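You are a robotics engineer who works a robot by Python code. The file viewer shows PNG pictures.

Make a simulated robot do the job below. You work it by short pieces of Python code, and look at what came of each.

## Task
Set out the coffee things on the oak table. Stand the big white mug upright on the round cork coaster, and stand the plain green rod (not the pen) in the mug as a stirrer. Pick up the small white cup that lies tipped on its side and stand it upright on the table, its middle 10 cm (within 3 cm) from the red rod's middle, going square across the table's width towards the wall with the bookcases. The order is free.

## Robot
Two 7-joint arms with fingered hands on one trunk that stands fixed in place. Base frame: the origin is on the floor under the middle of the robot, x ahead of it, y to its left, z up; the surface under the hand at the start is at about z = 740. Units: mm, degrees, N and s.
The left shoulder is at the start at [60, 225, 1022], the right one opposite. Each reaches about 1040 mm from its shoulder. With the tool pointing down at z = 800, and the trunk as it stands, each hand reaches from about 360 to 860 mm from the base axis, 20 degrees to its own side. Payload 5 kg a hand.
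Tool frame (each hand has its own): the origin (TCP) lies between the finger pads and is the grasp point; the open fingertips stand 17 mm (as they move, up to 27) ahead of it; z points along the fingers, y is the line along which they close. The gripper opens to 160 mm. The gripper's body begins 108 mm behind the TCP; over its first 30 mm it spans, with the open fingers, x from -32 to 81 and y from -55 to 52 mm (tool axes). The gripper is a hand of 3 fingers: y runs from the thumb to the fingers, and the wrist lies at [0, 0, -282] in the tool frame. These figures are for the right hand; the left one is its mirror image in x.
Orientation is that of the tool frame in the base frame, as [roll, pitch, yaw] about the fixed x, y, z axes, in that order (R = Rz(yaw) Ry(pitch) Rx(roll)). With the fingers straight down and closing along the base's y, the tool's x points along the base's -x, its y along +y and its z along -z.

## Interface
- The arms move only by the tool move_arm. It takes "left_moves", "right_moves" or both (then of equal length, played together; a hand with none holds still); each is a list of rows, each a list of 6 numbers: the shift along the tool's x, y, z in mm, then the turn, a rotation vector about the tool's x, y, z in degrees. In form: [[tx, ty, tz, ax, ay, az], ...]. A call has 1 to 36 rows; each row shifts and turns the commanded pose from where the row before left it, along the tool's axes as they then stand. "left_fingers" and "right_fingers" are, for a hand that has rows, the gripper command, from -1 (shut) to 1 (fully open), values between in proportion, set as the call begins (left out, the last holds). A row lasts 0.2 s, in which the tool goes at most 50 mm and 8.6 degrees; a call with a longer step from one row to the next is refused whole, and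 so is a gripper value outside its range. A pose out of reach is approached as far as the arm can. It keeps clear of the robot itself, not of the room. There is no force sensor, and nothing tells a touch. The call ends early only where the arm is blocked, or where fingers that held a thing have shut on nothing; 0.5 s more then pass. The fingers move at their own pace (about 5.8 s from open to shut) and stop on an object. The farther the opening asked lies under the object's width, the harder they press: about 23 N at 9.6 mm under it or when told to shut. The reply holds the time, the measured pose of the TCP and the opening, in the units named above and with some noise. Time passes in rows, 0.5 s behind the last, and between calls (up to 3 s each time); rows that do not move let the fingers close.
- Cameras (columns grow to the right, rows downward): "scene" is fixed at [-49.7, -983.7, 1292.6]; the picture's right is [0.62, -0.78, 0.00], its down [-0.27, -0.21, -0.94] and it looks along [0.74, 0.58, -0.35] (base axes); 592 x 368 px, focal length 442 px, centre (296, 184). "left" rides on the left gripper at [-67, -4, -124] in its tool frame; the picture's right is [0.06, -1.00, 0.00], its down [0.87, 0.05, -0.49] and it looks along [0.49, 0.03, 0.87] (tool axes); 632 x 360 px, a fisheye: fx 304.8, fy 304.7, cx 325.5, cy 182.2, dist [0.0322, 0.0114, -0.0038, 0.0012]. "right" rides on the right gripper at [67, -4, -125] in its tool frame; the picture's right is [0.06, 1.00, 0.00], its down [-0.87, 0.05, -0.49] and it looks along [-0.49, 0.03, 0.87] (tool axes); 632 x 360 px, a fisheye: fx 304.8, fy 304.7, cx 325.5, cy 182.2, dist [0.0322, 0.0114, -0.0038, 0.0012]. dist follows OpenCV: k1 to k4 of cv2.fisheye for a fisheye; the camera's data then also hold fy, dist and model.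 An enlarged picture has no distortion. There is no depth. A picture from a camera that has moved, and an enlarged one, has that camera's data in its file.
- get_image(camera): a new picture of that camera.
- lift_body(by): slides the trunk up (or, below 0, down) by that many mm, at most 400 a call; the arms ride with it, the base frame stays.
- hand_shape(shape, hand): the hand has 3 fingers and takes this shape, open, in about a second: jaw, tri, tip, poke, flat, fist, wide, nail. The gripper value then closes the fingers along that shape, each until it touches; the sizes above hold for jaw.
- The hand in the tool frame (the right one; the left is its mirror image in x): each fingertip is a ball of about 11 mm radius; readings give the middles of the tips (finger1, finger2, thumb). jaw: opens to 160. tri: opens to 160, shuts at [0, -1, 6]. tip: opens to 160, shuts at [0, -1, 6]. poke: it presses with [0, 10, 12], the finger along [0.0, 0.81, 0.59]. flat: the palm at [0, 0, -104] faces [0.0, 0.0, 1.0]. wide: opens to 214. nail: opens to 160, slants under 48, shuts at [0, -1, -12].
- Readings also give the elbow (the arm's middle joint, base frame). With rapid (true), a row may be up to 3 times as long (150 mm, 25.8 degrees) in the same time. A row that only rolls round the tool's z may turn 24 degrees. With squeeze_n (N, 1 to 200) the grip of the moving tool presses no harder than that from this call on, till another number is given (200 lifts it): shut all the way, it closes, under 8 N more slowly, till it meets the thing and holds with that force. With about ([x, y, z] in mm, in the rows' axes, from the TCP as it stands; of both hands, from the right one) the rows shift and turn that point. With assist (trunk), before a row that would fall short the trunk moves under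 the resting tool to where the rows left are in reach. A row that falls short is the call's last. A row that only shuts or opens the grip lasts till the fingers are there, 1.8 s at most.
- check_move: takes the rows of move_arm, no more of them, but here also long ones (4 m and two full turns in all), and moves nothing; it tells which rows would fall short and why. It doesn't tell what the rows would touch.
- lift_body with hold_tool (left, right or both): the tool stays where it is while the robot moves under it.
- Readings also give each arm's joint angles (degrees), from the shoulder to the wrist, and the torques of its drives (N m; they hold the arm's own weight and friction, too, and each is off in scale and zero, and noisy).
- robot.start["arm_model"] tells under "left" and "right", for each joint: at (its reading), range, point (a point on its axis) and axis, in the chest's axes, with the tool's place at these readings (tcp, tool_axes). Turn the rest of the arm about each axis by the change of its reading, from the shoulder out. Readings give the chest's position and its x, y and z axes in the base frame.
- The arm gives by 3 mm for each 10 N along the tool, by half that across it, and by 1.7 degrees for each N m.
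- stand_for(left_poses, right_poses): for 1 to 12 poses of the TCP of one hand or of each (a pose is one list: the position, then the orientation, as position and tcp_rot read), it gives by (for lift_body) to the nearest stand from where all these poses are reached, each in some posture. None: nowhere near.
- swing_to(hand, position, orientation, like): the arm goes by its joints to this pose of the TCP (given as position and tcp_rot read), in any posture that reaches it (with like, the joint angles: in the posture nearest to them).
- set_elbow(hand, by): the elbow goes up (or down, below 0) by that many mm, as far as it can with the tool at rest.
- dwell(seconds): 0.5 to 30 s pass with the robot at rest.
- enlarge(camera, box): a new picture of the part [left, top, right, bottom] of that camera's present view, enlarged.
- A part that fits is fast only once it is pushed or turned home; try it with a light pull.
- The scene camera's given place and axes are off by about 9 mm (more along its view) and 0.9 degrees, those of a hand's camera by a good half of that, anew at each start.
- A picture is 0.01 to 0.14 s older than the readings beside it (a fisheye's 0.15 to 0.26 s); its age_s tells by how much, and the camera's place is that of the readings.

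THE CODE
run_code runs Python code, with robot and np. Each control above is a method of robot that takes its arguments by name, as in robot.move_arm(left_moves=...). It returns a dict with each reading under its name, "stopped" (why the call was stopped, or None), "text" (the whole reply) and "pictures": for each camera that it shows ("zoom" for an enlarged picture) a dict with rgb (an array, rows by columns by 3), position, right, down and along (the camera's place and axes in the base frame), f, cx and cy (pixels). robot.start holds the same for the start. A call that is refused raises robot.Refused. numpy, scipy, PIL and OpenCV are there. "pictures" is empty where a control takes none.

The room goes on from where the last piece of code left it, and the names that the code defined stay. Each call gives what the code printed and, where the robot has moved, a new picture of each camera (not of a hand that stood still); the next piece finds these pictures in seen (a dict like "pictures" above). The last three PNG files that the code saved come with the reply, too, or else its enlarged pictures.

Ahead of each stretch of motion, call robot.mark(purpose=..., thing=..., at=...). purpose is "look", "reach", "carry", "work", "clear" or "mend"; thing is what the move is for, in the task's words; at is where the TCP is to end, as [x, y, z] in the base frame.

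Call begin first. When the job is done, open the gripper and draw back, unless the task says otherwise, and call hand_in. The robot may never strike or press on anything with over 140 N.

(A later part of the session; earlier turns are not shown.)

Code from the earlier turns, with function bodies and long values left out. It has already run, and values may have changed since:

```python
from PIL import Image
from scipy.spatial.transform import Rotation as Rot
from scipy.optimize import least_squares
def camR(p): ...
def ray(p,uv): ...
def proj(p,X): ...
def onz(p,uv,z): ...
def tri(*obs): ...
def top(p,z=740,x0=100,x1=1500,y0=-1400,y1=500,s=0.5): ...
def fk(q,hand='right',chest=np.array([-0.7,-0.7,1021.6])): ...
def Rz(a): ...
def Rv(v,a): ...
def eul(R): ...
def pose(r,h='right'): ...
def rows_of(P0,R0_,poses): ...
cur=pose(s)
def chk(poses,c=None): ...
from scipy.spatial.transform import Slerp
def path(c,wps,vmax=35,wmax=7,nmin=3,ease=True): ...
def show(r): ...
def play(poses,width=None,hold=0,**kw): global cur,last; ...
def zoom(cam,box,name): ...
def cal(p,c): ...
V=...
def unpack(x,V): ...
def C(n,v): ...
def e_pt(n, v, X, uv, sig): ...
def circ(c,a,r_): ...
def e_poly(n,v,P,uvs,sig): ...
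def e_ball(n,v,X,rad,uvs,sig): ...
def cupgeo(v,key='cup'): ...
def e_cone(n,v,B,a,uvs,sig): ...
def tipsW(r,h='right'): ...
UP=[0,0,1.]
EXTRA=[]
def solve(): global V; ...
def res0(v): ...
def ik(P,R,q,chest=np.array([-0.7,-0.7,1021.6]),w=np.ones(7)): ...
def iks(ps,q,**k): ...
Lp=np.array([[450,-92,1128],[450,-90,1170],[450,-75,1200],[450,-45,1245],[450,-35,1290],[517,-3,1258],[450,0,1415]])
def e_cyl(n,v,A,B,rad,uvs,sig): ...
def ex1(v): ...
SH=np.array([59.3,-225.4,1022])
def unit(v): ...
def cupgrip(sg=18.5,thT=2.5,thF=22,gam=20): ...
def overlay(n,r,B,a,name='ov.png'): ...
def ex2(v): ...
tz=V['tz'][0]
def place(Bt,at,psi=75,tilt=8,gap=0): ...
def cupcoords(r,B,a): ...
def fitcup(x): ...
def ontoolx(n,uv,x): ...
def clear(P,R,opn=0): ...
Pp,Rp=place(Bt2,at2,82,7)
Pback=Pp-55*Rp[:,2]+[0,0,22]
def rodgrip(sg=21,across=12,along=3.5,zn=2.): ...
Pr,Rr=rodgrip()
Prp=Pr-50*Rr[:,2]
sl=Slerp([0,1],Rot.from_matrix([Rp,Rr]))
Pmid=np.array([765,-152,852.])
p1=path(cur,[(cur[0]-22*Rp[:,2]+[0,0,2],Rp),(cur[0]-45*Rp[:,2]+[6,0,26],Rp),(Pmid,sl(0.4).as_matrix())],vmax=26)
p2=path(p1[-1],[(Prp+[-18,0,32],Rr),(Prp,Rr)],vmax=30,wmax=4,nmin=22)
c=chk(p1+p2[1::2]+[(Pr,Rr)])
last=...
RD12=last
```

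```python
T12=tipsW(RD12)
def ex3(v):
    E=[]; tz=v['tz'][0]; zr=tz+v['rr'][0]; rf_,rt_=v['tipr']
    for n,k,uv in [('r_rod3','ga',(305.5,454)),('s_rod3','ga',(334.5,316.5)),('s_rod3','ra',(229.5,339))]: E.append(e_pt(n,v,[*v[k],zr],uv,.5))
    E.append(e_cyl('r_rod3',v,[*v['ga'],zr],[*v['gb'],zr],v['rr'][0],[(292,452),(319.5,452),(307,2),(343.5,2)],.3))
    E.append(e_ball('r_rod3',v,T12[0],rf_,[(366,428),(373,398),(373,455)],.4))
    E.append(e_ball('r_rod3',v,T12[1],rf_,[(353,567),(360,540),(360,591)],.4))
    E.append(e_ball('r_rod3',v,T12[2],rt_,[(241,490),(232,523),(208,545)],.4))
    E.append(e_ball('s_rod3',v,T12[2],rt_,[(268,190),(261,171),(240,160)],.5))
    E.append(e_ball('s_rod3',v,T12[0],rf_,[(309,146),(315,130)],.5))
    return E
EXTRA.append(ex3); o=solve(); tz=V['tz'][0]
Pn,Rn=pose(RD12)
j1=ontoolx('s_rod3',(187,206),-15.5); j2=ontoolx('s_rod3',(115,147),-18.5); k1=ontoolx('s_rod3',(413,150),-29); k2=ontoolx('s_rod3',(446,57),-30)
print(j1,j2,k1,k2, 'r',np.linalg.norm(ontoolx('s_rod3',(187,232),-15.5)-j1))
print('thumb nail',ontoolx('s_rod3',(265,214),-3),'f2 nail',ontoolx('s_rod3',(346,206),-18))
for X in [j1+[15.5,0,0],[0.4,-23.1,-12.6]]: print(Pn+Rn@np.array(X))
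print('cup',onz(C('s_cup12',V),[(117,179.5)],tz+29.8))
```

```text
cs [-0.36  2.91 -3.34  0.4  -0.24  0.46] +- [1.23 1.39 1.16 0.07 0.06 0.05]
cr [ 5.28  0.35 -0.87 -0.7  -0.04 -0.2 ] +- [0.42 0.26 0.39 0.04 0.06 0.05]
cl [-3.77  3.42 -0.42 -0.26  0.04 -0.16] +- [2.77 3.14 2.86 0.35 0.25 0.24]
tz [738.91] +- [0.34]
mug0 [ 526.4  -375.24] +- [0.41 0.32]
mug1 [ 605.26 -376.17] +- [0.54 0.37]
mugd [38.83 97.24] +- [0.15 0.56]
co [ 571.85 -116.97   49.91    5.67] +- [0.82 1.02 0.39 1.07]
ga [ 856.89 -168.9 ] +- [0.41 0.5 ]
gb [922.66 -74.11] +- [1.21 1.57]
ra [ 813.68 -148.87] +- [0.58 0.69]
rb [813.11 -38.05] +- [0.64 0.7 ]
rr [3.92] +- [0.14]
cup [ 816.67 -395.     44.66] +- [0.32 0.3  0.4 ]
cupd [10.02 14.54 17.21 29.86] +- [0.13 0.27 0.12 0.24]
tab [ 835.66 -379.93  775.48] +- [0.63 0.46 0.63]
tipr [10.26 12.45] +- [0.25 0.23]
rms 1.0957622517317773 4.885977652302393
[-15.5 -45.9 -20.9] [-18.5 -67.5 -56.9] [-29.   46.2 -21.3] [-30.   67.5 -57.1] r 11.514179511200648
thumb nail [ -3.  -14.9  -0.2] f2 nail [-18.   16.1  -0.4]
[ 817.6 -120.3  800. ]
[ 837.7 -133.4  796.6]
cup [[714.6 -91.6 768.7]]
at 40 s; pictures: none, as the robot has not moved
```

```python
_,Rr=rodgrip(across=12,along=3)
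d=unit(np.r_[V['gb']-V['ga'],0]); Cr=np.r_[V['ga'],tz+3.9]+d*19.5
Pr=Cr+2.7*Rr[:,2]+0.3*Rr[:,1]-[0.7,0,0]
print(Pr,np.linalg.norm(Pr-281.7*Rr[:,2]-SH))
ps=path(cur,[(Pr+[0,0,1.8],Rr)],vmax=14)
c=chk(ps)
robot.mark(purpose='reach',thing='plain green rod',at=[float(v) for v in Pr])
r=play(ps,width=15,hold=2)
zoom('scene',[240,190,295,230],'s_rod4')
zoom('right',[250,100,380,250],'r_rod4')
P_,R_=pose(r); print(R_.T@(Cr-P_),R_.T@d*100)
```

```text
[ 868.1 -153.3  740.2] 758.2841503212013
every row is in reach
right fingertips at the last pose, as now bent (base frame): [[892.0, -153.0, 759.0], [875.0, -177.0, 758.0], [847.0, -139.0, 750.0]]
stopped None
t 41.5
right_position [867.7, -153.3, 743.1]
right_tcp_rot [168.1, -3.0, 55.1]
right_gripper_width 14.6
right_shape nail
right_fingertips [[14.8, 17.9, -10.4], [-14.9, 18.6, -12.1], [-0.3, -19.0, -13.0]]
right_joint angles [-8.4, 83.4, -11.7, 20.3, -38.0, 81.0, 22.4]
right_joint torques [-12.21, -30.55, 0.39, -9.09, -0.04, -0.24, 0.04]
right_elbow [461.3, -179.1, 1046.3]
chest position [-1.0, -0.6, 1021.6]
[ 0.5 -0.1  0.3] [99.9 -1.3  5.1]
at 41 s; pictures: scene, right, s_rod4.png, r_rod4.png
```

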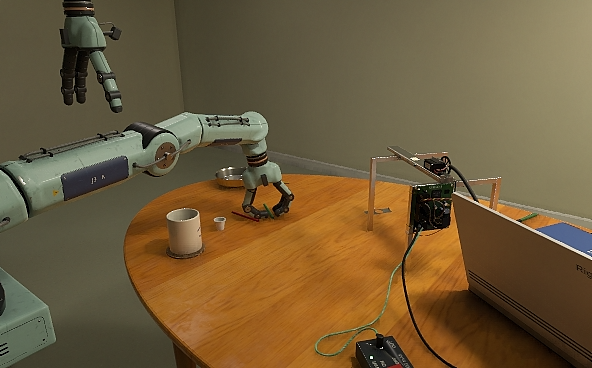

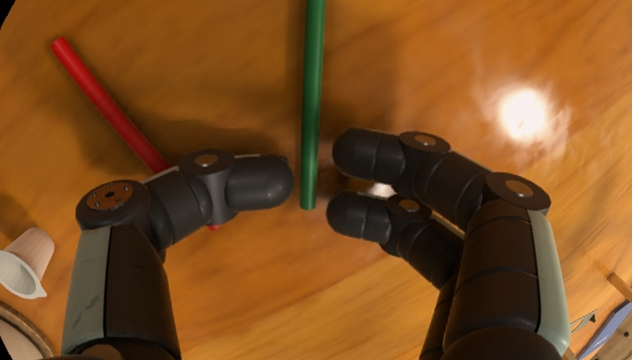

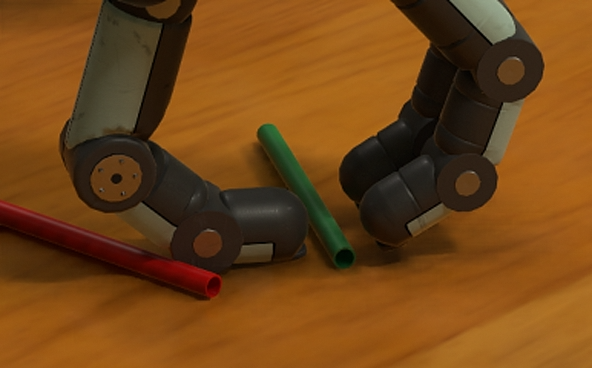

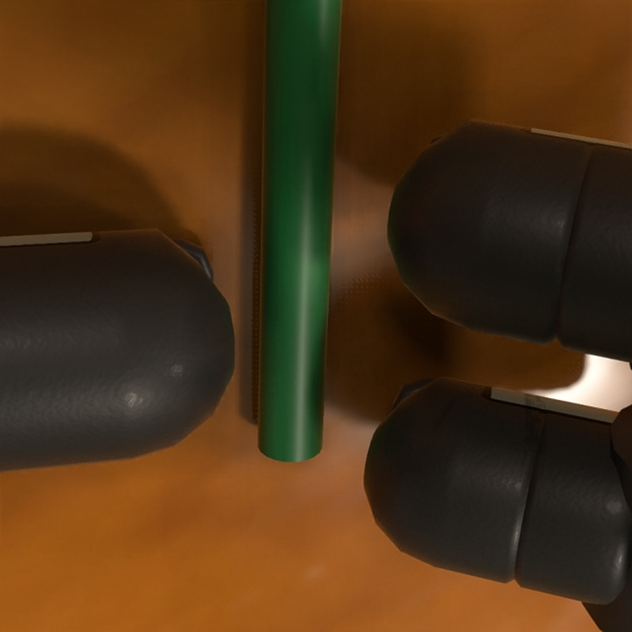

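```python
r=play([(Pr+[0,0,dz],Rr) for dz in (0.8,-0.2,-1.0,-1.0,-1.0,-1.0,-1.0)],width=0,squeeze_n=5)
zoom('scene',[240,190,295,230],'s_rod5')
zoom('right',[250,100,380,250],'r_rod5')
```

```text
stopped None
t 42.9
right_position [868.6, -153.9, 741.0]
right_tcp_rot [168.1, -3.0, 55.1]
right_gripper_width 0.7
right_shape nail
right_fingertips [[14.4, 10.3, -11.7], [-14.4, 10.2, -11.7], [0.3, -12.6, -13.9]]
right_joint angles [-8.2, 84.4, -11.8, 18.3, -38.1, 82.1, 21.7]
right_joint torques [-11.67, -29.01, 0.22, -8.16, 0.04, 0.02, -0.01]
right_elbow [459.0, -179.3, 1038.0]
chest position [-0.9, -0.6, 1021.6]
at 43 s; pictures: scene, right, s_rod5.png, r_rod5.png
```

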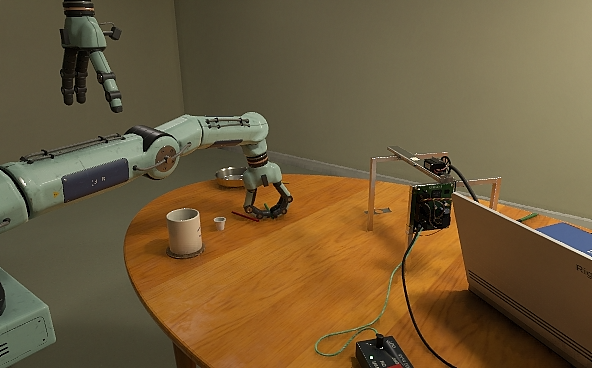

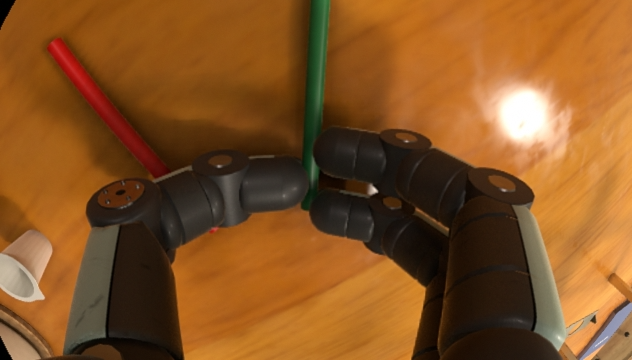

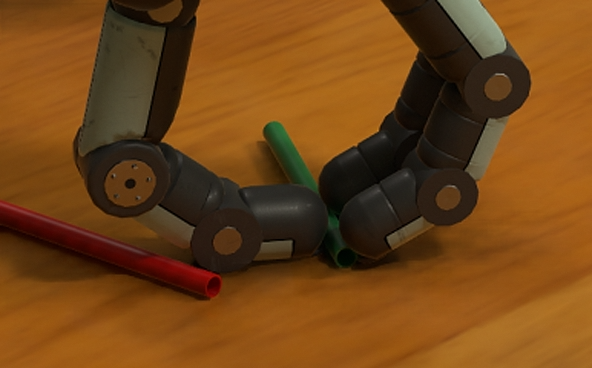

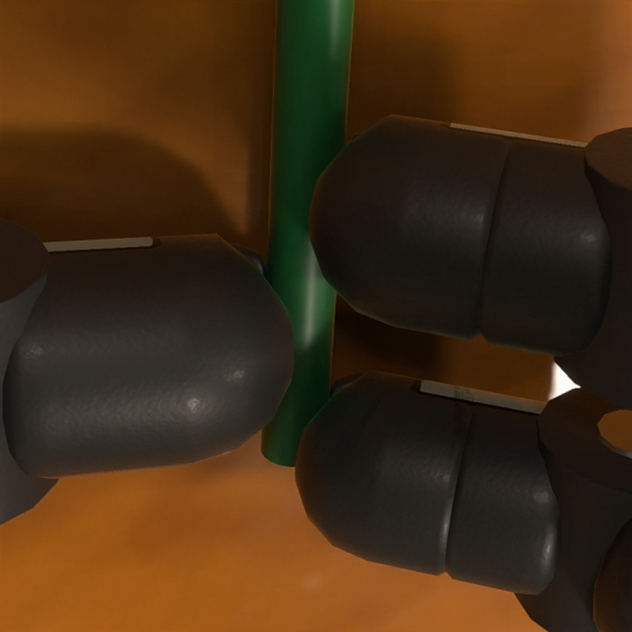

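```python
robot.mark(purpose='carry',thing='plain green rod',at=[575,-110,872])
r=play([(Pr+[-0.15*dz,0,dz],Rr) for dz in (3,9,17,24)])
zoom('scene',[240,185,295,225],'s_rod6')
zoom('right',[220,0,420,240],'r_rod6')
```

```text
stopped None
t 44.1
right_position [863.7, -154.1, 764.6]
right_tcp_rot [168.0, -3.0, 55.1]
right_gripper_width 0.7
right_shape nail
right_fingertips [[14.4, 10.3, -11.7], [-14.4, 10.2, -11.7], [-0.5, -12.7, -12.5]]
right_joint angles [-9.5, 79.4, -11.8, 25.6, -37.8, 79.6, 23.5]
right_joint torques [-12.42, -31.13, -0.05, -10.34, -0.18, -0.17, -0.05]
right_elbow [460.6, -182.2, 1075.8]
chest position [-0.7, -0.6, 1021.6]
at 44 s; pictures: scene, right, s_rod6.png, r_rod6.png
```

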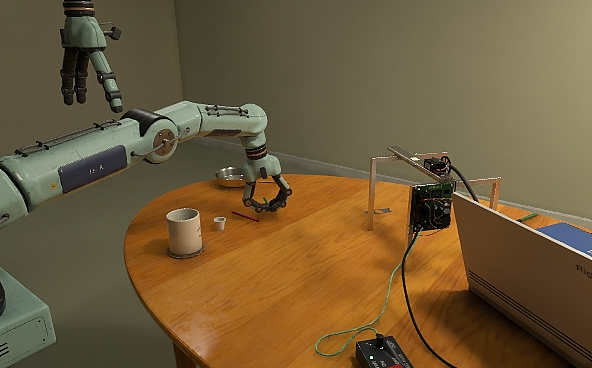

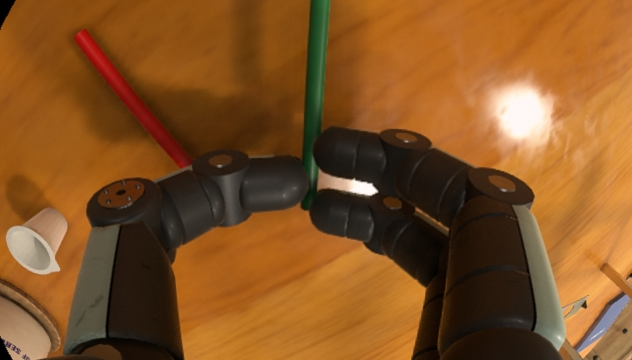

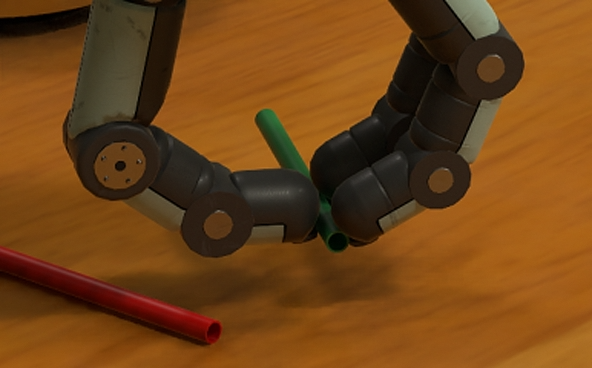

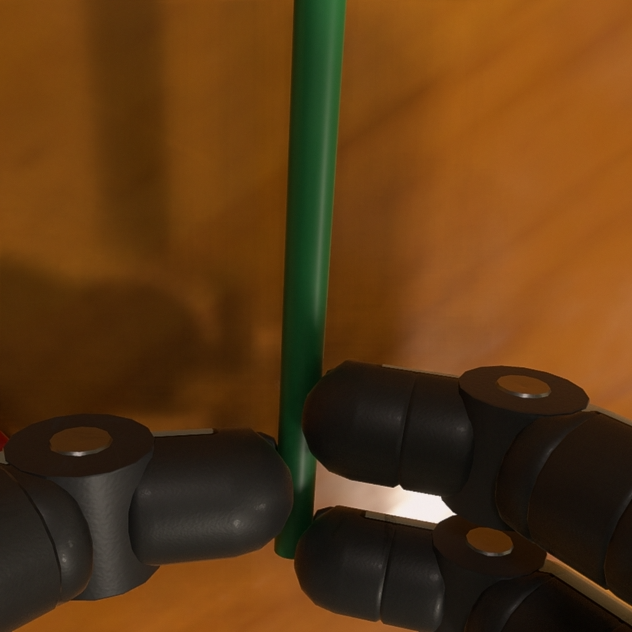

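```python
Pn,Rn=pose(last)
def fr(x):
    A=Pn+Rn@x[:3]; Bb=A+Rn@unit([1,x[3],x[4]])*112
    return np.concatenate([e_pt('r_rod6',V,A,(292,553),.6),e_pt('s_rod6',V,A,(337.5,241),.8),e_pt('s_rod6',V,Bb,(265,119),.8),
      e_cyl('r_rod6',V,A,Bb,3.92,[(295,2),(346,2),(283,330),(324.5,330),(275,550)],.2)])
o=least_squares(fr,[-19,0,-2,0,0]); print(o.x[:3],o.x[3:]*100,o.fun)
At=o.x[:3]; dt=unit([1,*o.x[3:]]); Et=At+112*dt; print(Et)
o=least_squares(lambda x:np.r_[e_poly('r_mug7',V,circ([x[0],x[1],x[2]],UP,38.8),[(121,355),(504,360),(318,170),(320,529)],2)],[571,-118,840]); print('mug',o.x,o.fun); MUG=o.x[:2]
o=least_squares(lambda x:np.r_[e_poly('r_mug7',V,circ([*MUG,x[0]],UP,36.5),[(197,245),(449,250),(322,370)],2)],[750]); print('floor',o.x,o.fun)
HP=np.vstack([circ([x,y,z],[1,0,0],rad)[::15] for xs,y,z,rad in [((-15.5,15.5),-35.5,-21,12),((-18.5,18.5),-60,-55,14),((-29,29),34,-21,11),((-30,30),60,-55,13)] for x in xs])
def caps(a,b,rad): return np.vstack([circ(c,unit(np.array(b)-np.array(a)),rad)[::20] for c in np.linspace(a,b,8)])
HP=np.vstack([HP,caps([0,-12,-12],[0,-35,-21],12.4),caps([0,-35,-21],[0,-60,-55],13.5),caps([15,11,-12],[15,34,-21],10.7),caps([15,34,-21],[15,60,-55],12)])
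BP=np.array([[x,y,z] for x in (-32,35) for y in (-55,52) for z in (-108,-167)]+[[x,y,z] for x in (88,) for y in (-25,20) for z in (-105,-150)])
RIM=circ([*MUG,839.5],UP,38.8)[::3]
def inmug(psi,pitch=8,roll=9,drop=24,off=6):
    f=np.array([np.cos(np.radians(psi)),np.sin(np.radians(psi)),0]); x=np.array([0,0,-1.]); R=np.c_[x,np.cross(f,x),f]
    R=R@Rv([0,1,0],pitch)@Rv([0,0,1],roll); dw=R@dt
    bot=np.r_[MUG,751]+off*unit(dw*[1,1,0])-dw*drop
    return bot-R@Et,R
def rimgap(P,R): return np.linalg.norm((P+HP@R.T)[:,None]-RIM[None],axis=2).min()-2.2
for psi in (90,105,115):
    Pm,Rmm=inmug(psi); sl=Slerp([0,1],Rot.from_matrix([Rr,Rmm]))
    print(psi,Pm,Rmm@dt*100,'rim gap',rimgap(Pm,Rmm),'turn',np.degrees(Rot.from_matrix(Rr.T@Rmm).magnitude()))
    Pab=Pm+[0,0,92]
    ps=path(cur,[(cur[0]+[-25,-2,60],sl(0.06).as_matrix()),((cur[0]+Pab)/2+[0,-10,70],sl(0.55).as_matrix()),(Pab,Rmm),(Pm,Rmm)])
    chk(ps)
    for q in iks(ps,last['right_joint angles'])[::4]:
        pts=fk(q)[2]; print(q,pts[3],pts[5])
```

```text
[-19.   -0.1  -3.8] [0.2 5.2] [ 0.4 -0.2  0.  -0.3  0.2 -0.2 -0.2  0.  -0.3 -0.9 -0.6 -0.6 -1.3 -0.4]
[92.8  0.1  1.9]
mug [ 570.8 -118.6  839.2] [-0.1 -0.1  0.1  0.1]
floor [753.2] [ 0.   0.8 -0.3]
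90 [ 583.9 -108.6  865.7] [-15.8  -8.6 -98.4] rim gap 5.225821050928531 turn 168.60889235576283
right hand would fall short: row 3, 4, 5, 6, 7, 8, 9, 10, 11, 12, 13, 14, 15, 16, 17, 18, 19, 20, 21, 22, 23, 24, 25, 26, 27, 28, 29, 30 (row 3: the arm is stretched; short by 27.0 mm and 6.0 degrees; another posture of the arm reaches the last pose; with assist the robot looks for a place from which the rows are in reach)
right fingertips at the last pose, as now bent (base frame): [[572.0, -122.0, 855.0], [577.0, -118.0, 884.0], [597.0, -122.0, 866.0]]
[ -9.5  80.5 -12.4  21.1 -38.4  85.2  21.7] [ 457.4 -180.5 1068.7] [ 809.4 -133.  1053. ]
[ -9.5  78.5 -18.3  11.8 -39.3 114.5  20.6] [ 456.7 -189.8 1081.2] [ 806.9 -158.2 1133.7]
[ -7.4  75.8 -26.1  11.8 -33.6 135.7  26.2] [ 456.  -215.7 1094.4] [ 805.6 -207.  1158.3]
[ -2.8  75.4 -30.1  11.8 -31.6 158.1  31. ] [ 456.8 -248.8 1086.6] [ 807.1 -269.3 1143.7]
[  6.4  76.4  11.3  12.1 -71.5 179.1  40.3] [ 456.9 -280.  1063. ] [ 807.5 -327.2 1098.1]
[  7.7  55.3  -5.6  61.6 -94.4 236.2  -5.3] [ 407.7 -340.6 1189.4] [ 733.1 -366.2 1048.5]
[  7.9  43.6 -11.3  92.5 -87.4 254.2 -13.3] [ 359.8 -362.6 1253.3] [ 615.8 -385.3 1007.7]
[ 10.4  50.  -13.1  97.3 -83.4 259.1 -21.2] [ 384.2 -368.5 1213.4] [ 583.9 -387.5  919.9]
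105 [ 580.9 -105.5  865.7] [-13.  -12.4 -98.4] rim gap 5.225821050928528 turn 157.5021379645316
right hand would fall short: row 3, 4, 5, 6, 7, 8, 9, 10, 11, 12, 13, 14, 15, 16, 17, 18, 19, 20, 21, 22, 23, 24, 25, 26, 27, 28 (row 3: the arm is stretched; short by 27.0 mm and 5.0 degrees; another posture of the arm reaches the last pose; with assist the robot looks for a place from which the rows are in reach)
right fingertips at the last pose, as now bent (base frame): [[573.0, -122.0, 855.0], [576.0, -117.0, 884.0], [597.0, -115.0, 866.0]]
[ -9.6  80.6 -12.5  21.1 -38.5  85.3  21.6] [ 457.4 -180.1 1068.5] [ 809.4 -132.3 1053.2]
[-10.3  78.7 -19.6  11.8 -40.5 115.8  19.7] [ 456.1 -185.1 1082.2] [ 805.8 -149.5 1135.4]
[ -8.8  76.1 -29.   11.8 -36.9 140.2  22.8] [ 455.4 -207.5 1095.9] [ 804.5 -191.6 1161.2]
[ -3.3  75.4 -20.6  11.9 -59.7 175.7  16.4] [ 457.2 -239.4 1086.9] [ 807.8 -251.6 1144.2]
[  9.1  74.5  31.   20.8 -89.9 180.   46. ] [ 453.4 -291.2 1077.7] [ 808.2 -307.2 1091.7]
[  16.    57.8   14.5   60.7 -106.9  234.7    8.5] [ 408.  -372.3 1161.8] [ 739.6 -347.5 1036.1]
[  20.2   49.4    9.3   84.2 -101.9  254.     0.4] [ 371.  -406.5 1202.8] [ 653.1 -375.   988.8]
115 [ 578.5 -104.   865.7] [-10.7 -14.5 -98.4] rim gap 5.220396282223905 turn 150.19164896973408
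right hand would fall short: row 3, 4, 5, 6, 7, 8, 9, 10, 11, 12, 13, 14, 15, 16, 17, 18, 19, 20, 21, 22, 23, 24, 25, 26, 27 (row 3: the arm is stretched; short by 25.0 mm and 5.0 degrees; another posture of the arm reaches the last pose; with assist the robot looks for a place from which the rows are in reach)
right fingertips at the last pose, as now bent (base frame): [[573.0, -122.0, 855.0], [576.0, -116.0, 884.0], [596.0, -111.0, 866.0]]
[ -9.6  80.5 -12.6  21.1 -38.6  85.2  21.6] [ 457.4 -179.8 1068.7] [ 809.3 -131.8 1053.1]
[-10.8  78.8 -20.4  11.8 -41.3 116.4  19. ] [ 455.7 -181.8 1082.5] [ 805.1 -143.2 1136. ]
[ -9.9  76.4 -30.7  11.8 -39.6 142.8  19.9] [ 454.9 -200.8 1096.6] [ 803.6 -179.1 1162.6]
[ -1.9  74.2   4.4  14.6 -89.2 179.9  14.7] [ 455.9 -234.8 1095.2] [ 807.9 -236.  1144.6]
[  9.2  72.7  30.6  26.6 -89.9 180.   47.3] [ 450.8 -296.2 1088.8] [ 806.2 -289.8 1088.6]
[  15.7   60.7   17.1   57.6 -103.9  226.3   18.3] [ 416.9 -364.9 1145.8] [ 750.6 -330.9 1027.8]
[  18.9   58.3   10.6   72.9 -103.4  242.5    7.7] [ 403.7 -390.4 1151.7] [ 696.4 -356.8  952.7]
at 44 s; pictures: scene
```

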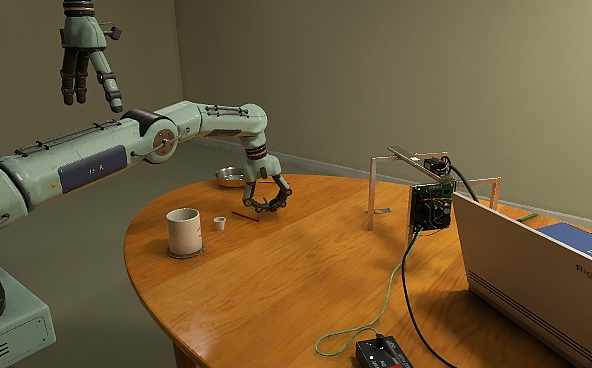

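```python
qc=np.array(last['right_joint angles'])
def plan(psi):
    Pm,Rmm=inmug(psi,pitch=13,roll=8,drop=23,off=6); Pab=Pm+[-6,-5,84]
    qf=ik(Pab,Rmm,[30,55,35,85,-20,60,125])
    print(psi,Pm,Rmm@dt*100,'rimgap',rimgap(Pm,Rmm),qf)
    wps=[]
    for t in np.linspace(0,1,9)[1:]:
        tt=np.full(7,t); tt[6]=t**1.25
        P,R,_=fk(qc+(qf-qc)*tt); wps.append((P+[0,0,14*np.sin(np.pi*t)],Rot.from_matrix(R).as_matrix()))
    wps[-1]=(Pab,Rmm)
    return Pm,Rmm,Pab,path(cur,wps,vmax=35,wmax=7.5)
Pm,Rmm,Pab,ps=plan(75)
dn=path((Pab,Rmm),[(Pm,Rmm)],vmax=20)
print(len(ps)); chk(ps+dn[1::2])
for (P,R),q in zip(ps+dn,iks(ps+dn,qc)):
    pts=fk(q)[2]; rod=P+np.linspace(At,Et,20)@R.T
    seg=np.r_[np.linspace(pts[1],pts[3],20),np.linspace(pts[3],pts[5],20)]
    print(P,'rod end',rod[-1],'rod-rim %.0f'%(np.linalg.norm(rod[:,None]-RIM[None],axis=2).min()-6),'hand-rim %.0f'%rimgap(P,R),'body z %.0f'%(P+BP@R.T)[:,2].min(),'left %.0f'%np.linalg.norm(seg[:,None]-Lp[None],axis=2).min(),pts[3])
```

```text
75 [ 587.5 -104.4  863.4] [-18.1 -13.  -97.5] rimgap 4.392123457635356 [ 55.2  44.   50.1 114.6  30.8  45.7 137.1]
27
every row is in reach
right fingertips at the last pose, as now bent (base frame): [[572.0, -116.0, 859.0], [578.0, -111.0, 888.0], [597.0, -121.0, 871.0]]
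[ 859.3 -156.3  757.9] rod end [914.8 -82.  762.5] rod-rim 249 hand-rim 172 body z 852 left 110 [ 457.5 -188.6 1074.9]
[ 849.  -162.1  746.1] rod end [908.9 -91.4 753.5] rod-rim 244 hand-rim 167 body z 843 left 121 [ 457.7 -203.  1081.3]
[ 835.  -168.1  732.4] rod end [ 900.8 -103.5  743.1] rod-rim 237 hand-rim 161 body z 834 left 138 [ 457.5 -223.2 1086.5]
[ 821.6 -170.2  724.4] rod end [ 893.1 -112.3  737.6] rod-rim 229 hand-rim 155 body z 822 left 154 [ 456.4 -241.7 1091. ]
[ 808.9 -169.8  719.7] rod end [ 886.  -119.9  733.9] rod-rim 220 hand-rim 148 body z 811 left 169 [ 454.4 -257.6 1096.5]
[ 796.8 -168.8  716.3] rod end [ 878.7 -127.4  730.6] rod-rim 211 hand-rim 142 body z 800 left 183 [ 451.7 -274.  1101.6]
[ 785.3 -167.5  714.8] rod end [ 871.3 -135.   728.3] rod-rim 201 hand-rim 136 body z 792 left 198 [ 448.2 -290.8 1106.8]
[ 774.4 -165.2  716.6] rod end [ 863.6 -141.8  727.5] rod-rim 190 hand-rim 131 body z 787 left 211 [ 444.5 -305.1 1111.4]
[ 764.1 -161.5  721.5] rod end [ 855.5 -147.2  728.9] rod-rim 178 hand-rim 125 body z 786 left 224 [ 439.8 -318.8 1117.8]
[ 754.1 -157.3  728. ] rod end [ 846.8 -152.   731.2] rod-rim 164 hand-rim 120 body z 786 left 236 [ 434.2 -332.6 1125. ]
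[ 744.6 -153.4  735.5] rod end [ 837.4 -156.6  733.1] rod-rim 151 hand-rim 117 body z 788 left 248 [ 428.8 -344.8 1131.1]
[ 735.6 -149.3  745.8] rod end [ 827.4 -160.4  736.9] rod-rim 136 hand-rim 116 body z 789 left 258 [ 422.8 -355.9 1138.2]
[ 726.8 -145.2  757.9] rod end [ 816.4 -163.6  742. ] rod-rim 120 hand-rim 110 body z 792 left 268 [ 415.7 -367.  1146.8]
[ 718.  -141.5  770.5] rod end [ 804.4 -166.2  747. ] rod-rim 105 hand-rim 100 body z 796 left 278 [ 408.4 -377.1 1155.3]
[ 709.3 -138.   784.6] rod end [ 791.3 -167.7  752.8] rod-rim 90 hand-rim 82 body z 802 left 286 [ 401.3 -385.4 1163.8]
[ 700.6 -134.8  799.8] rod end [ 777.2 -168.5  759.7] rod-rim 75 hand-rim 63 body z 808 left 295 [ 393.1 -393.5 1173.6]
[ 691.5 -131.9  815.3] rod end [ 761.7 -168.5  767. ] rod-rim 63 hand-rim 44 body z 811 left 300 [ 384.3 -400.9 1184.1]
[ 682.  -129.3  831.4] rod end [ 744.9 -167.3  774.7] rod-rim 54 hand-rim 23 body z 816 left 304 [ 376.1 -406.  1194.3]
[ 672.1 -126.9  847.9] rod end [ 726.9 -165.2  783.4] rod-rim 50 hand-rim 13 body z 822 left 307 [ 366.8 -410.9 1205.5]
[ 661.6 -124.6  864. ] rod end [ 707.5 -162.1  792.6] rod-rim 51 hand-rim 19 body z 828 left 308 [ 356.8 -415.1 1217.3]
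[ 650.3 -122.4  879.9] rod end [ 686.6 -157.9  802.1] rod-rim 49 hand-rim 14 body z 836 left 309 [ 347.5 -417.1 1229. ]
[ 638.3 -120.3  895.4] rod end [ 664.5 -152.9  812.6] rod-rim 40 hand-rim 19 body z 845 left 308 [ 337.3 -418.7 1241.1]
[ 625.5 -117.9  909.9] rod end [ 641.4 -146.9  823.1] rod-rim 26 hand-rim 38 body z 854 left 306 [ 326.4 -419.8 1253.2]
[ 612.  -115.3  923.1] rod end [ 616.9 -140.2  833.8] rod-rim 5 hand-rim 57 body z 865 left 304 [ 316.2 -419.  1265.2]
[ 597.5 -112.5  935.5] rod end [ 591.5 -132.7  845.1] rod-rim 9 hand-rim 72 body z 876 left 301 [ 305.3 -418.  1277. ]
[ 587.  -110.4  943.6] rod end [ 573.3 -127.1  853.3] rod-rim 27 hand-rim 81 body z 880 left 298 [ 297.3 -417.1 1285.1]
[ 581.5 -109.4  947.4] rod end [ 564.1 -124.1  857.4] rod-rim 29 hand-rim 85 body z 883 left 297 [ 293.2 -416.6 1289.1]
[ 581.9 -109.   941.7] rod end [ 564.5 -123.8  851.7] rod-rim 27 hand-rim 79 body z 877 left 298 [ 296.6 -417.6 1285.4]
[ 582.8 -108.3  930.1] rod end [ 565.3 -123.1  840.1] rod-rim 26 hand-rim 68 body z 865 left 299 [ 303.3 -419.4 1277.8]
[ 583.9 -107.3  913.7] rod end [ 566.5 -122.1  823.7] rod-rim 30 hand-rim 52 body z 849 left 302 [ 312.6 -421.9 1266.6]
[ 585.1 -106.4  897.2] rod end [ 567.7 -121.2  807.2] rod-rim 29 hand-rim 36 body z 833 left 305 [ 321.7 -424.3 1254.8]
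[ 586.3 -105.4  880.7] rod end [ 568.9 -120.2  790.7] rod-rim 23 hand-rim 20 body z 816 left 308 [ 330.4 -426.6 1242.6]
[ 587.1 -104.7  869.2] rod end [ 569.7 -119.5  779.2] rod-rim 20 hand-rim 9 body z 805 left 310 [ 336.3 -428.1 1233.7]
[ 587.5 -104.4  863.4] rod end [ 570.1 -119.1  773.4] rod-rim 18 hand-rim 4 body z 799 left 311 [ 339.2 -428.8 1229.2]
at 44 s; pictures: scene
```

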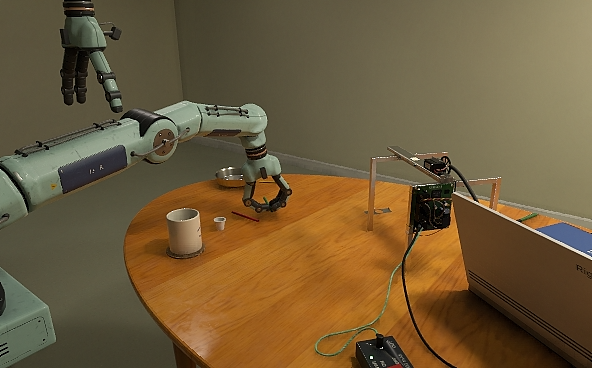

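```python
Pm,Rmm=inmug(78,pitch=13,roll=8,drop=23,off=6); dw=Rmm@dt
Pab=Pm+[0,0,88]
z0=cur[1][:,2]; z1=Rmm[:,2]; ax=np.cross(z0,z1); ang=np.degrees(np.arccos(z0@z1))
rl=Rot.from_matrix((Rv(ax,ang)@cur[1]).T@Rmm).as_rotvec(degrees=True); print(ang,rl)
rl=rl[2]%360
wps=[]
for t in np.linspace(0,1,11)[1:]:
    tr=t**1.15
    P=cur[0]+(Pab-cur[0])*t; P[2]=cur[0][2]+(Pab[2]-cur[0][2])*(1-(1-t)**2)+12*np.sin(np.pi*t**2)
    wps.append((P,Rv(ax,ang*tr)@cur[1]@Rv([0,0,1],rl*tr)))
Pin=Pm+[0,0,30]
ps=path(cur,wps+[(Pin,Rmm)],vmax=30,wmax=7.5)
print(len(ps)); c=chk(ps+[(Pm,Rmm)])
for (P,R),q in zip(ps,iks(ps,qc)):
    pts=fk(q)[2]; rod=P+np.linspace(At,Et,20)@R.T
    seg=np.r_[np.linspace(pts[1],pts[3],20),np.linspace(pts[3],pts[5],20)]
    print(P,'end',rod[-1],'rod-rim %.0f'%(np.linalg.norm(rod[:,None]-RIM[None],axis=2).min()-6),'hand-rim %.0f'%rimgap(P,R),'body z %.0f'%(P+BP@R.T)[:,2].min(),'left %.0f'%np.linalg.norm(seg[:,None]-Lp[None],axis=2).min(),q.round())
```

```text
79.20003574926046 [ -0.    0.  174.8]
30
every row is in reach
right fingertips at the last pose, as now bent (base frame): [[572.0, -116.0, 854.0], [578.0, -110.0, 882.0], [597.0, -119.0, 865.0]]
[ 858.9 -152.3  771.7] end [914.9 -78.4 776.9] rod-rim 244 hand-rim 169 body z 864 left 101 [-10.  76. -11.  31. -37.  77.  27.]
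[ 848.1 -150.3  785.7] end [909.2 -81.  795.2] rod-rim 229 hand-rim 159 body z 878 left 105 [-10.  71. -10.  40. -34.  71.  34.]
[ 834.  -147.8  803.5] end [901.8 -86.1 818.4] rod-rim 210 hand-rim 149 body z 896 left 119 [-10.  65. -10.  49. -31.  66.  41.]
[ 821.5 -145.6  818.6] end [895.1 -92.4 837.9] rod-rim 194 hand-rim 143 body z 913 left 130 [-10.  61.  -9.  55. -27.  63.  47.]
[ 809.6 -143.4  832.4] end [888.2 -99.7 855.3] rod-rim 180 hand-rim 141 body z 928 left 142 [-10.  57.  -8.  61. -24.  59.  53.]
[ 798.  -141.3  845.3] end [ 880.8 -107.6  870.1] rod-rim 167 hand-rim 142 body z 935 left 154 [ -9.  54.  -8.  65. -20.  58.  57.]
[ 786.7 -139.3  857.4] end [ 872.8 -116.   883.2] rod-rim 155 hand-rim 144 body z 941 left 165 [ -8.  51.  -7.  69. -17.  55.  62.]
[ 775.6 -137.3  868.7] end [ 864.  -124.6  893.9] rod-rim 145 hand-rim 145 body z 947 left 176 [ -7.  48.  -6.  72. -13.  54.  66.]
[ 764.7 -135.4  879.3] end [ 854.6 -133.1  902.4] rod-rim 136 hand-rim 135 body z 952 left 186 [-6. 45. -6. 75. -9. 53. 70.]
[ 754.  -133.5  889.2] end [ 844.3 -141.6  909.4] rod-rim 129 hand-rim 124 body z 957 left 195 [-5. 43. -5. 79. -5. 51. 73.]
[ 743.5 -131.6  898.5] end [ 833.4 -149.2  913.8] rod-rim 123 hand-rim 114 body z 962 left 204 [-4. 41. -4. 81. -1. 51. 76.]
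[ 733.1 -129.7  907.3] end [ 821.6 -156.2  916.7] rod-rim 119 hand-rim 104 body z 966 left 212 [-3. 39. -3. 84.  4. 50. 79.]
[ 722.8 -127.9  915.2] end [ 808.9 -162.4  918. ] rod-rim 117 hand-rim 96 body z 971 left 219 [-1. 37. -3. 86.  8. 50. 81.]
[ 712.6 -126.1  922.7] end [ 795.6 -167.3  917.4] rod-rim 116 hand-rim 91 body z 973 left 227 [ 0. 36. -2. 88. 12. 51. 84.]
[ 702.5 -124.2  929.5] end [ 781.5 -171.2  915.8] rod-rim 116 hand-rim 89 body z 972 left 233 [ 2. 35. -1. 91. 16. 51. 86.]
[ 692.6 -122.5  935.4] end [ 766.7 -173.6  912.7] rod-rim 117 hand-rim 89 body z 970 left 240 [ 3. 34. -1. 93. 20. 52. 88.]
[ 682.7 -120.7  940.9] end [ 751.2 -174.5  908.8] rod-rim 119 hand-rim 93 body z 968 left 246 [ 5. 33. -0. 95. 24. 53. 90.]
[ 672.9 -118.9  945.5] end [ 735.  -174.3  904.3] rod-rim 119 hand-rim 91 body z 962 left 251 [ 6. 32.  0. 97. 28. 54. 92.]
[ 663.1 -117.2  949.2] end [ 718.3 -172.4  898.9] rod-rim 113 hand-rim 86 body z 954 left 257 [ 7. 31.  0. 99. 31. 56. 94.]
[ 653.5 -115.5  952.5] end [ 701.1 -169.1  893.6] rod-rim 103 hand-rim 82 body z 945 left 263 [  9.  31.   1. 100.  34.  58.  96.]
[ 643.9 -113.7  954.6] end [ 683.3 -164.8  887.8] rod-rim 89 hand-rim 80 body z 937 left 267 [ 10.  31.   1. 102.  37.  60.  97.]
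[ 634.3 -112.   955.5] end [ 665.2 -159.1  881.6] rod-rim 71 hand-rim 80 body z 928 left 272 [ 11.  31.   1. 104.  39.  62. 100.]
[ 624.8 -110.3  956. ] end [ 646.7 -152.4  876.2] rod-rim 52 hand-rim 84 body z 920 left 276 [ 12.  31.   1. 105.  41.  65. 102.]
[ 615.4 -108.6  956.3] end [ 628.1 -145.   871.8] rod-rim 34 hand-rim 88 body z 912 left 279 [ 14.  31.   1. 107.  43.  67. 104.]
[ 604.3 -106.6  955.8] end [ 607.4 -136.7  868.1] rod-rim 23 hand-rim 91 body z 906 left 283 [ 15.  32.   1. 109.  44.  70. 106.]
[ 592.6 -104.6  954.3] end [ 586.3 -127.9  864.7] rod-rim 27 hand-rim 90 body z 899 left 286 [ 16.  32.   1. 110.  45.  73. 108.]
[ 586.8 -103.5  951.7] end [ 570.9 -119.7  861.6] rod-rim 38 hand-rim 90 body z 888 left 291 [ 17.  34.   1. 111.  46.  76. 111.]
[ 586.7 -103.5  933.6] end [ 570.1 -119.2  843.6] rod-rim 32 hand-rim 72 body z 869 left 294 [ 18.  36.   1. 111.  47.  76. 109.]
[ 586.7 -103.5  907.6] end [ 570.1 -119.2  817.6] rod-rim 28 hand-rim 46 body z 843 left 298 [ 19.  39.   1. 111.  47.  75. 106.]
[ 586.7 -103.5  893.4] end [ 570.1 -119.2  803.4] rod-rim 25 hand-rim 33 body z 829 left 300 [ 19.  41.   1. 110.  48.  75. 105.]
at 44 s; pictures: scene
```

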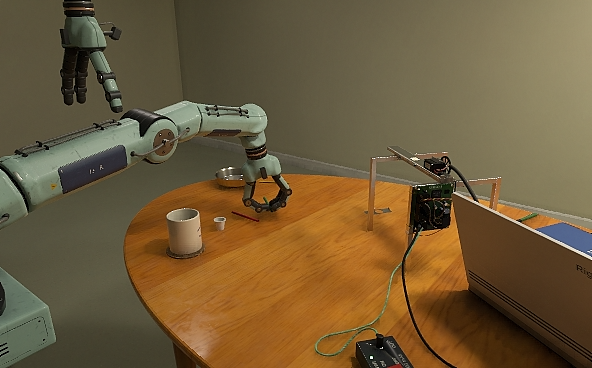

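```python
print(last['left_position'],last['left_fingertips'])
wps=[]
for t in np.linspace(0,1,11)[1:]:
    P=cur[0]+(Pab-cur[0])*t; P[2]=cur[0][2]+(Pab[2]-cur[0][2])*(1-(1-t)**2)+12*np.sin(np.pi*t**2); P[1]-=14*np.sin(np.pi*t**0.6)
    wps.append((P,Rv(ax,ang*t)@cur[1]@Rv([0,0,1],rl*t**1.1)))
ps=path(cur,wps,vmax=30,wmax=7.5)
c=chk(ps+[(Pm,Rmm)])
if 'every row is in reach' in c['text']:
    robot.mark(purpose='carry',thing='plain green rod',at=[float(v) for v in Pm])
    r=play(ps)
    zoom('right',[200,0,440,240],'r_rod7')
    zoom('left',[330,0,480,8],'l_rod7')
    zoom('scene',[140,140,260,265],'s_rod7')
```

```text
[449.7, 1.2, 1133.1] [[-14.9, 90.7, 5.9], [15.6, 90.7, 6.6], [0.3, -92.4, 5.2]]
every row is in reach
right fingertips at the last pose, as now bent (base frame): [[572.0, -116.0, 854.0], [578.0, -110.0, 883.0], [597.0, -120.0, 865.0]]
stopped None
t 50.1
right_position [586.8, -105.7, 952.5]
right_tcp_rot [148.8, 74.9, -134.2]
right_gripper_width 0.6
right_shape nail
right_fingertips [[14.4, 10.3, -11.7], [-15.5, 10.1, -11.0], [-0.5, -12.7, -12.5]]
right_joint angles [20.4, 33.9, 4.5, 111.3, 45.4, 74.7, 112.0]
right_joint torques [-7.46, -20.87, 5.33, -5.39, 0.88, 1.48, 0.04]
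right_elbow [300.6, -415.2, 1286.8]
chest position [-0.2, -0.2, 1021.9]
at 50 s; pictures: scene, right, r_rod7.png, l_rod7.png, s_rod7.png
```

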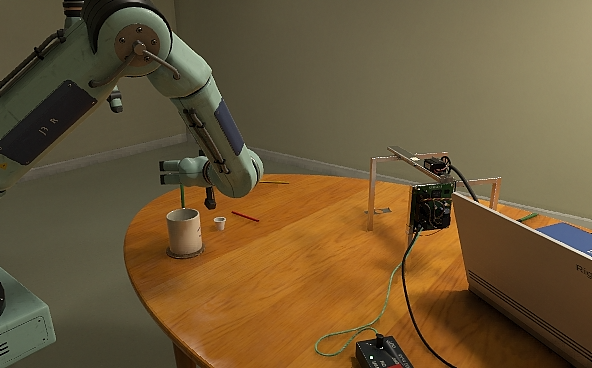

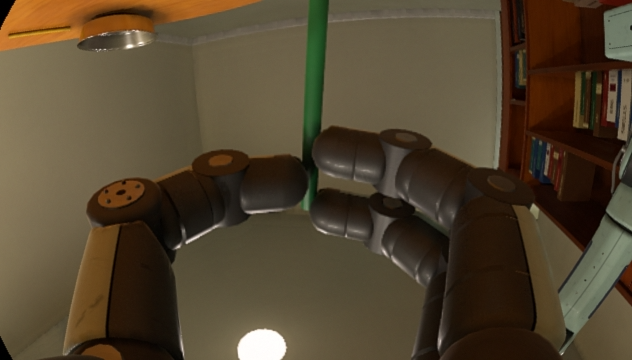

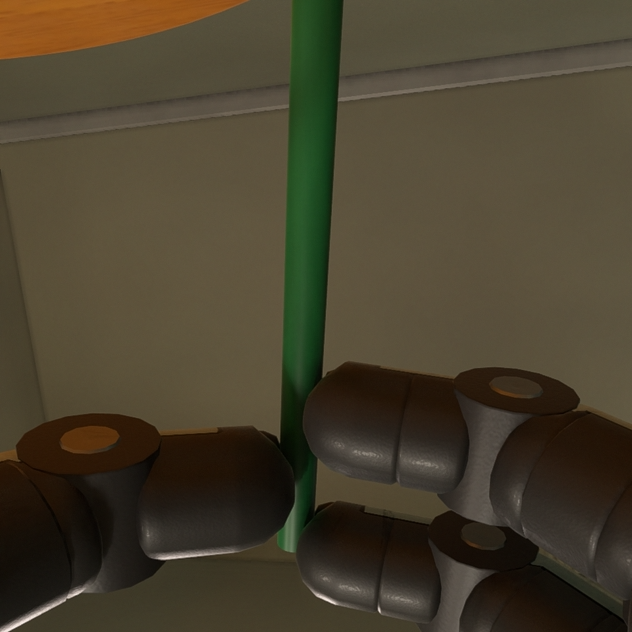

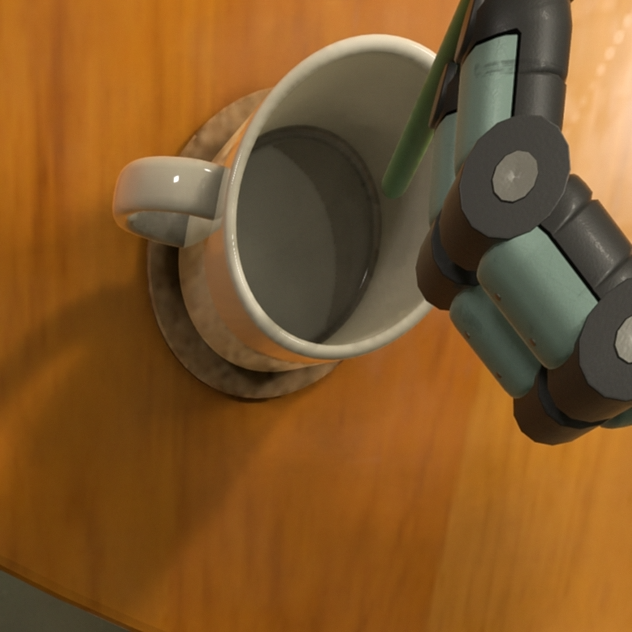

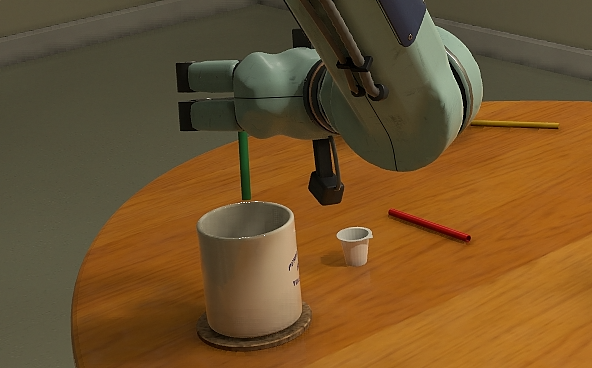

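```python
r=play(path(cur,[(Pm,Rmm)],vmax=18))
zoom('left',[330,0,480,8],'l_rod8')
zoom('scene',[145,185,245,265],'s_rod8')
print(Pm,rimgap(*pose(r)))
```

```text
stopped None
t 51.9
right_position [586.2, -103.6, 865.3]
right_tcp_rot [148.4, 75.0, -134.4]
right_gripper_width 0.6
right_shape nail
right_fingertips [[14.4, 10.3, -11.7], [-15.5, 10.1, -11.0], [-0.5, -12.7, -12.5]]
right_joint angles [23.0, 44.4, 3.9, 109.3, 47.1, 72.7, 103.3]
right_joint torques [-8.48, -23.42, 5.21, -3.52, 0.77, 1.46, 0.04]
right_elbow [343.3, -424.6, 1226.5]
chest position [-0.0, -0.3, 1021.8]
[ 586.7 -103.5  863.4] 5.811538386537694
at 52 s; pictures: scene, right, l_rod8.png, s_rod8.png
```

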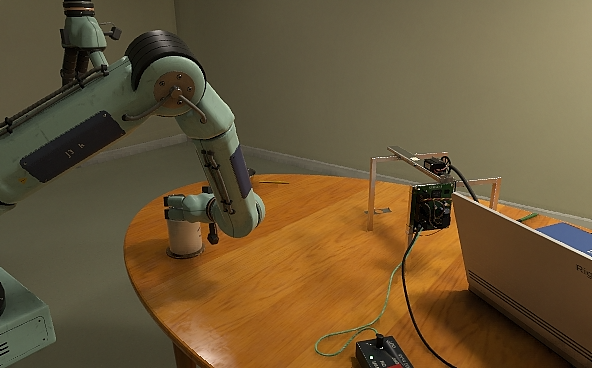

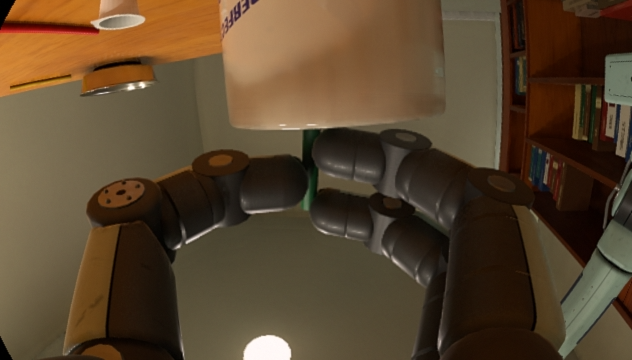

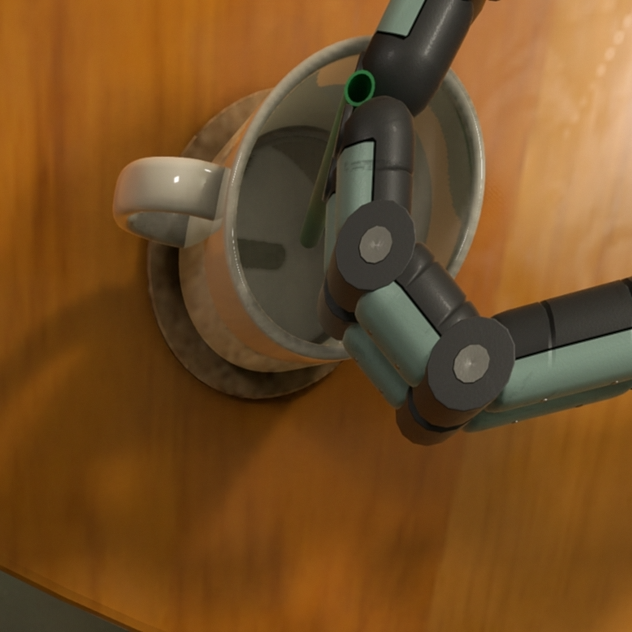

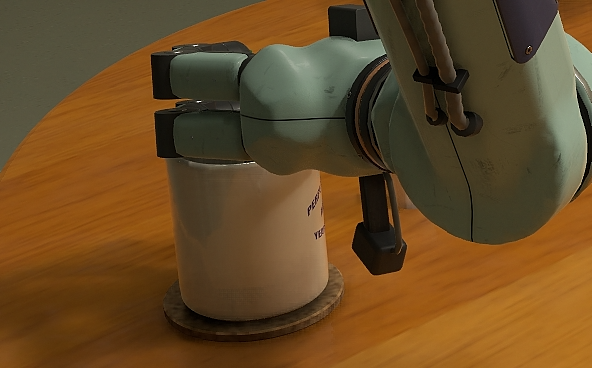

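```python
Pend=np.array([560,-260,965.])
robot.mark(purpose='clear',thing='plain green rod',at=[float(v) for v in Pend])
r=play([],width=15,hold=1)
zoom('left',[330,0,480,8],'l_rod9')
zoom('right',[220,80,420,240],'r_rod9')
```

```text
stopped None
t 53.0
right_position [586.1, -103.6, 865.7]
right_tcp_rot [148.7, 74.9, -134.0]
right_gripper_width 13.0
right_shape nail
right_fingertips [[14.9, 18.1, -11.7], [-15.5, 18.4, -11.3], [0.4, -19.8, -12.7]]
right_joint angles [23.0, 44.3, 3.9, 109.4, 47.2, 72.7, 103.4]
right_joint torques [-8.45, -22.73, 5.32, -3.78, 0.67, 1.53, 0.01]
right_elbow [343.3, -424.6, 1226.5]
chest position [-0.1, -0.3, 1021.8]
at 53 s; pictures: scene, right, l_rod9.png, r_rod9.png
```

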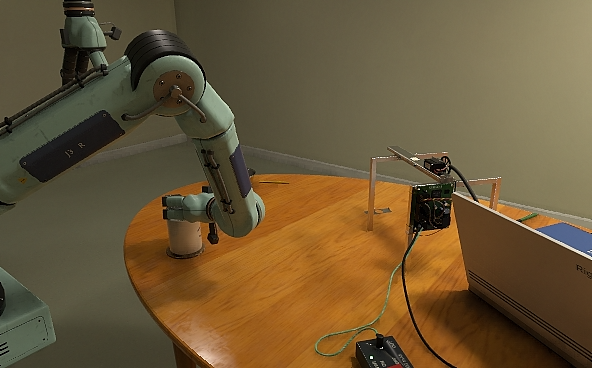

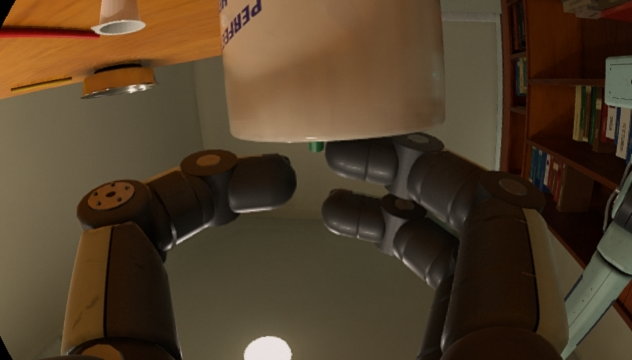

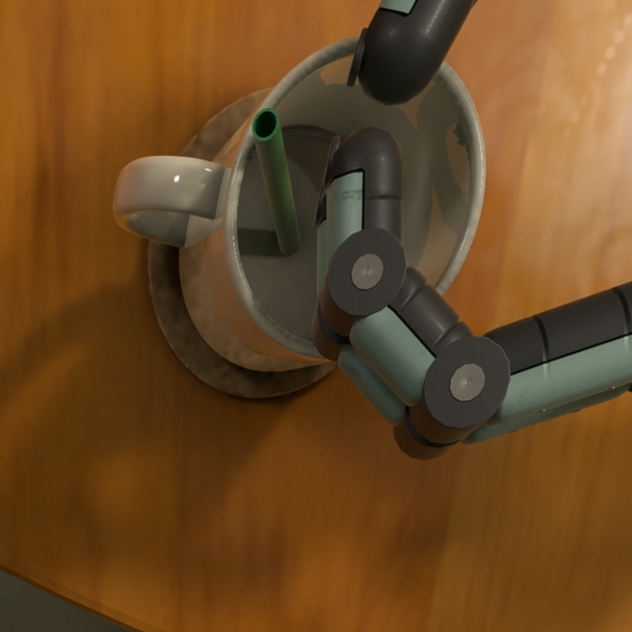

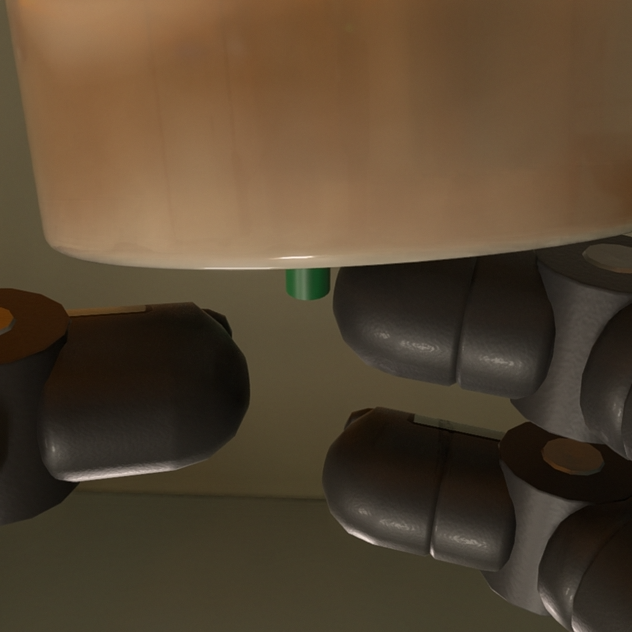

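```python
Pend=np.array([575,-250,985.])
ps=path(cur,[(Pm+[-2,-12,38],Rmm),(Pend,Rmm)],vmax=22)
c=chk(ps)
if 'every row is in reach' in c['text']:
    robot.mark(purpose='clear',thing='plain green rod',at=[float(v) for v in Pend])
    r=play(ps,width=160)
    zoom('left',[330,0,480,8],'l_end')
    zoom('scene',[155,190,275,265],'s_end')
```

```text
every row is in reach
right fingertips at the last pose, as now bent (base frame): [[553.0, -261.0, 976.0], [558.0, -254.0, 1005.0], [592.0, -268.0, 986.0]]
stopped None
t 55.8
right_position [576.0, -250.9, 985.5]
right_tcp_rot [148.7, 74.9, -134.3]
right_gripper_width 159.9
right_shape nail
right_fingertips [[15.0, 91.4, 7.3], [-15.2, 91.3, 7.2], [0.4, -92.4, 5.1]]
right_joint angles [31.3, 30.4, 1.5, 100.0, 25.8, 95.7, 112.4]
right_joint torques [-7.15, -22.14, 4.36, -6.51, 1.1, 1.55, -0.03]
right_elbow [260.5, -452.9, 1289.1]
chest position [0.9, 0.0, 1021.7]
at 56 s; pictures: scene, right, l_end.png, s_end.png
```

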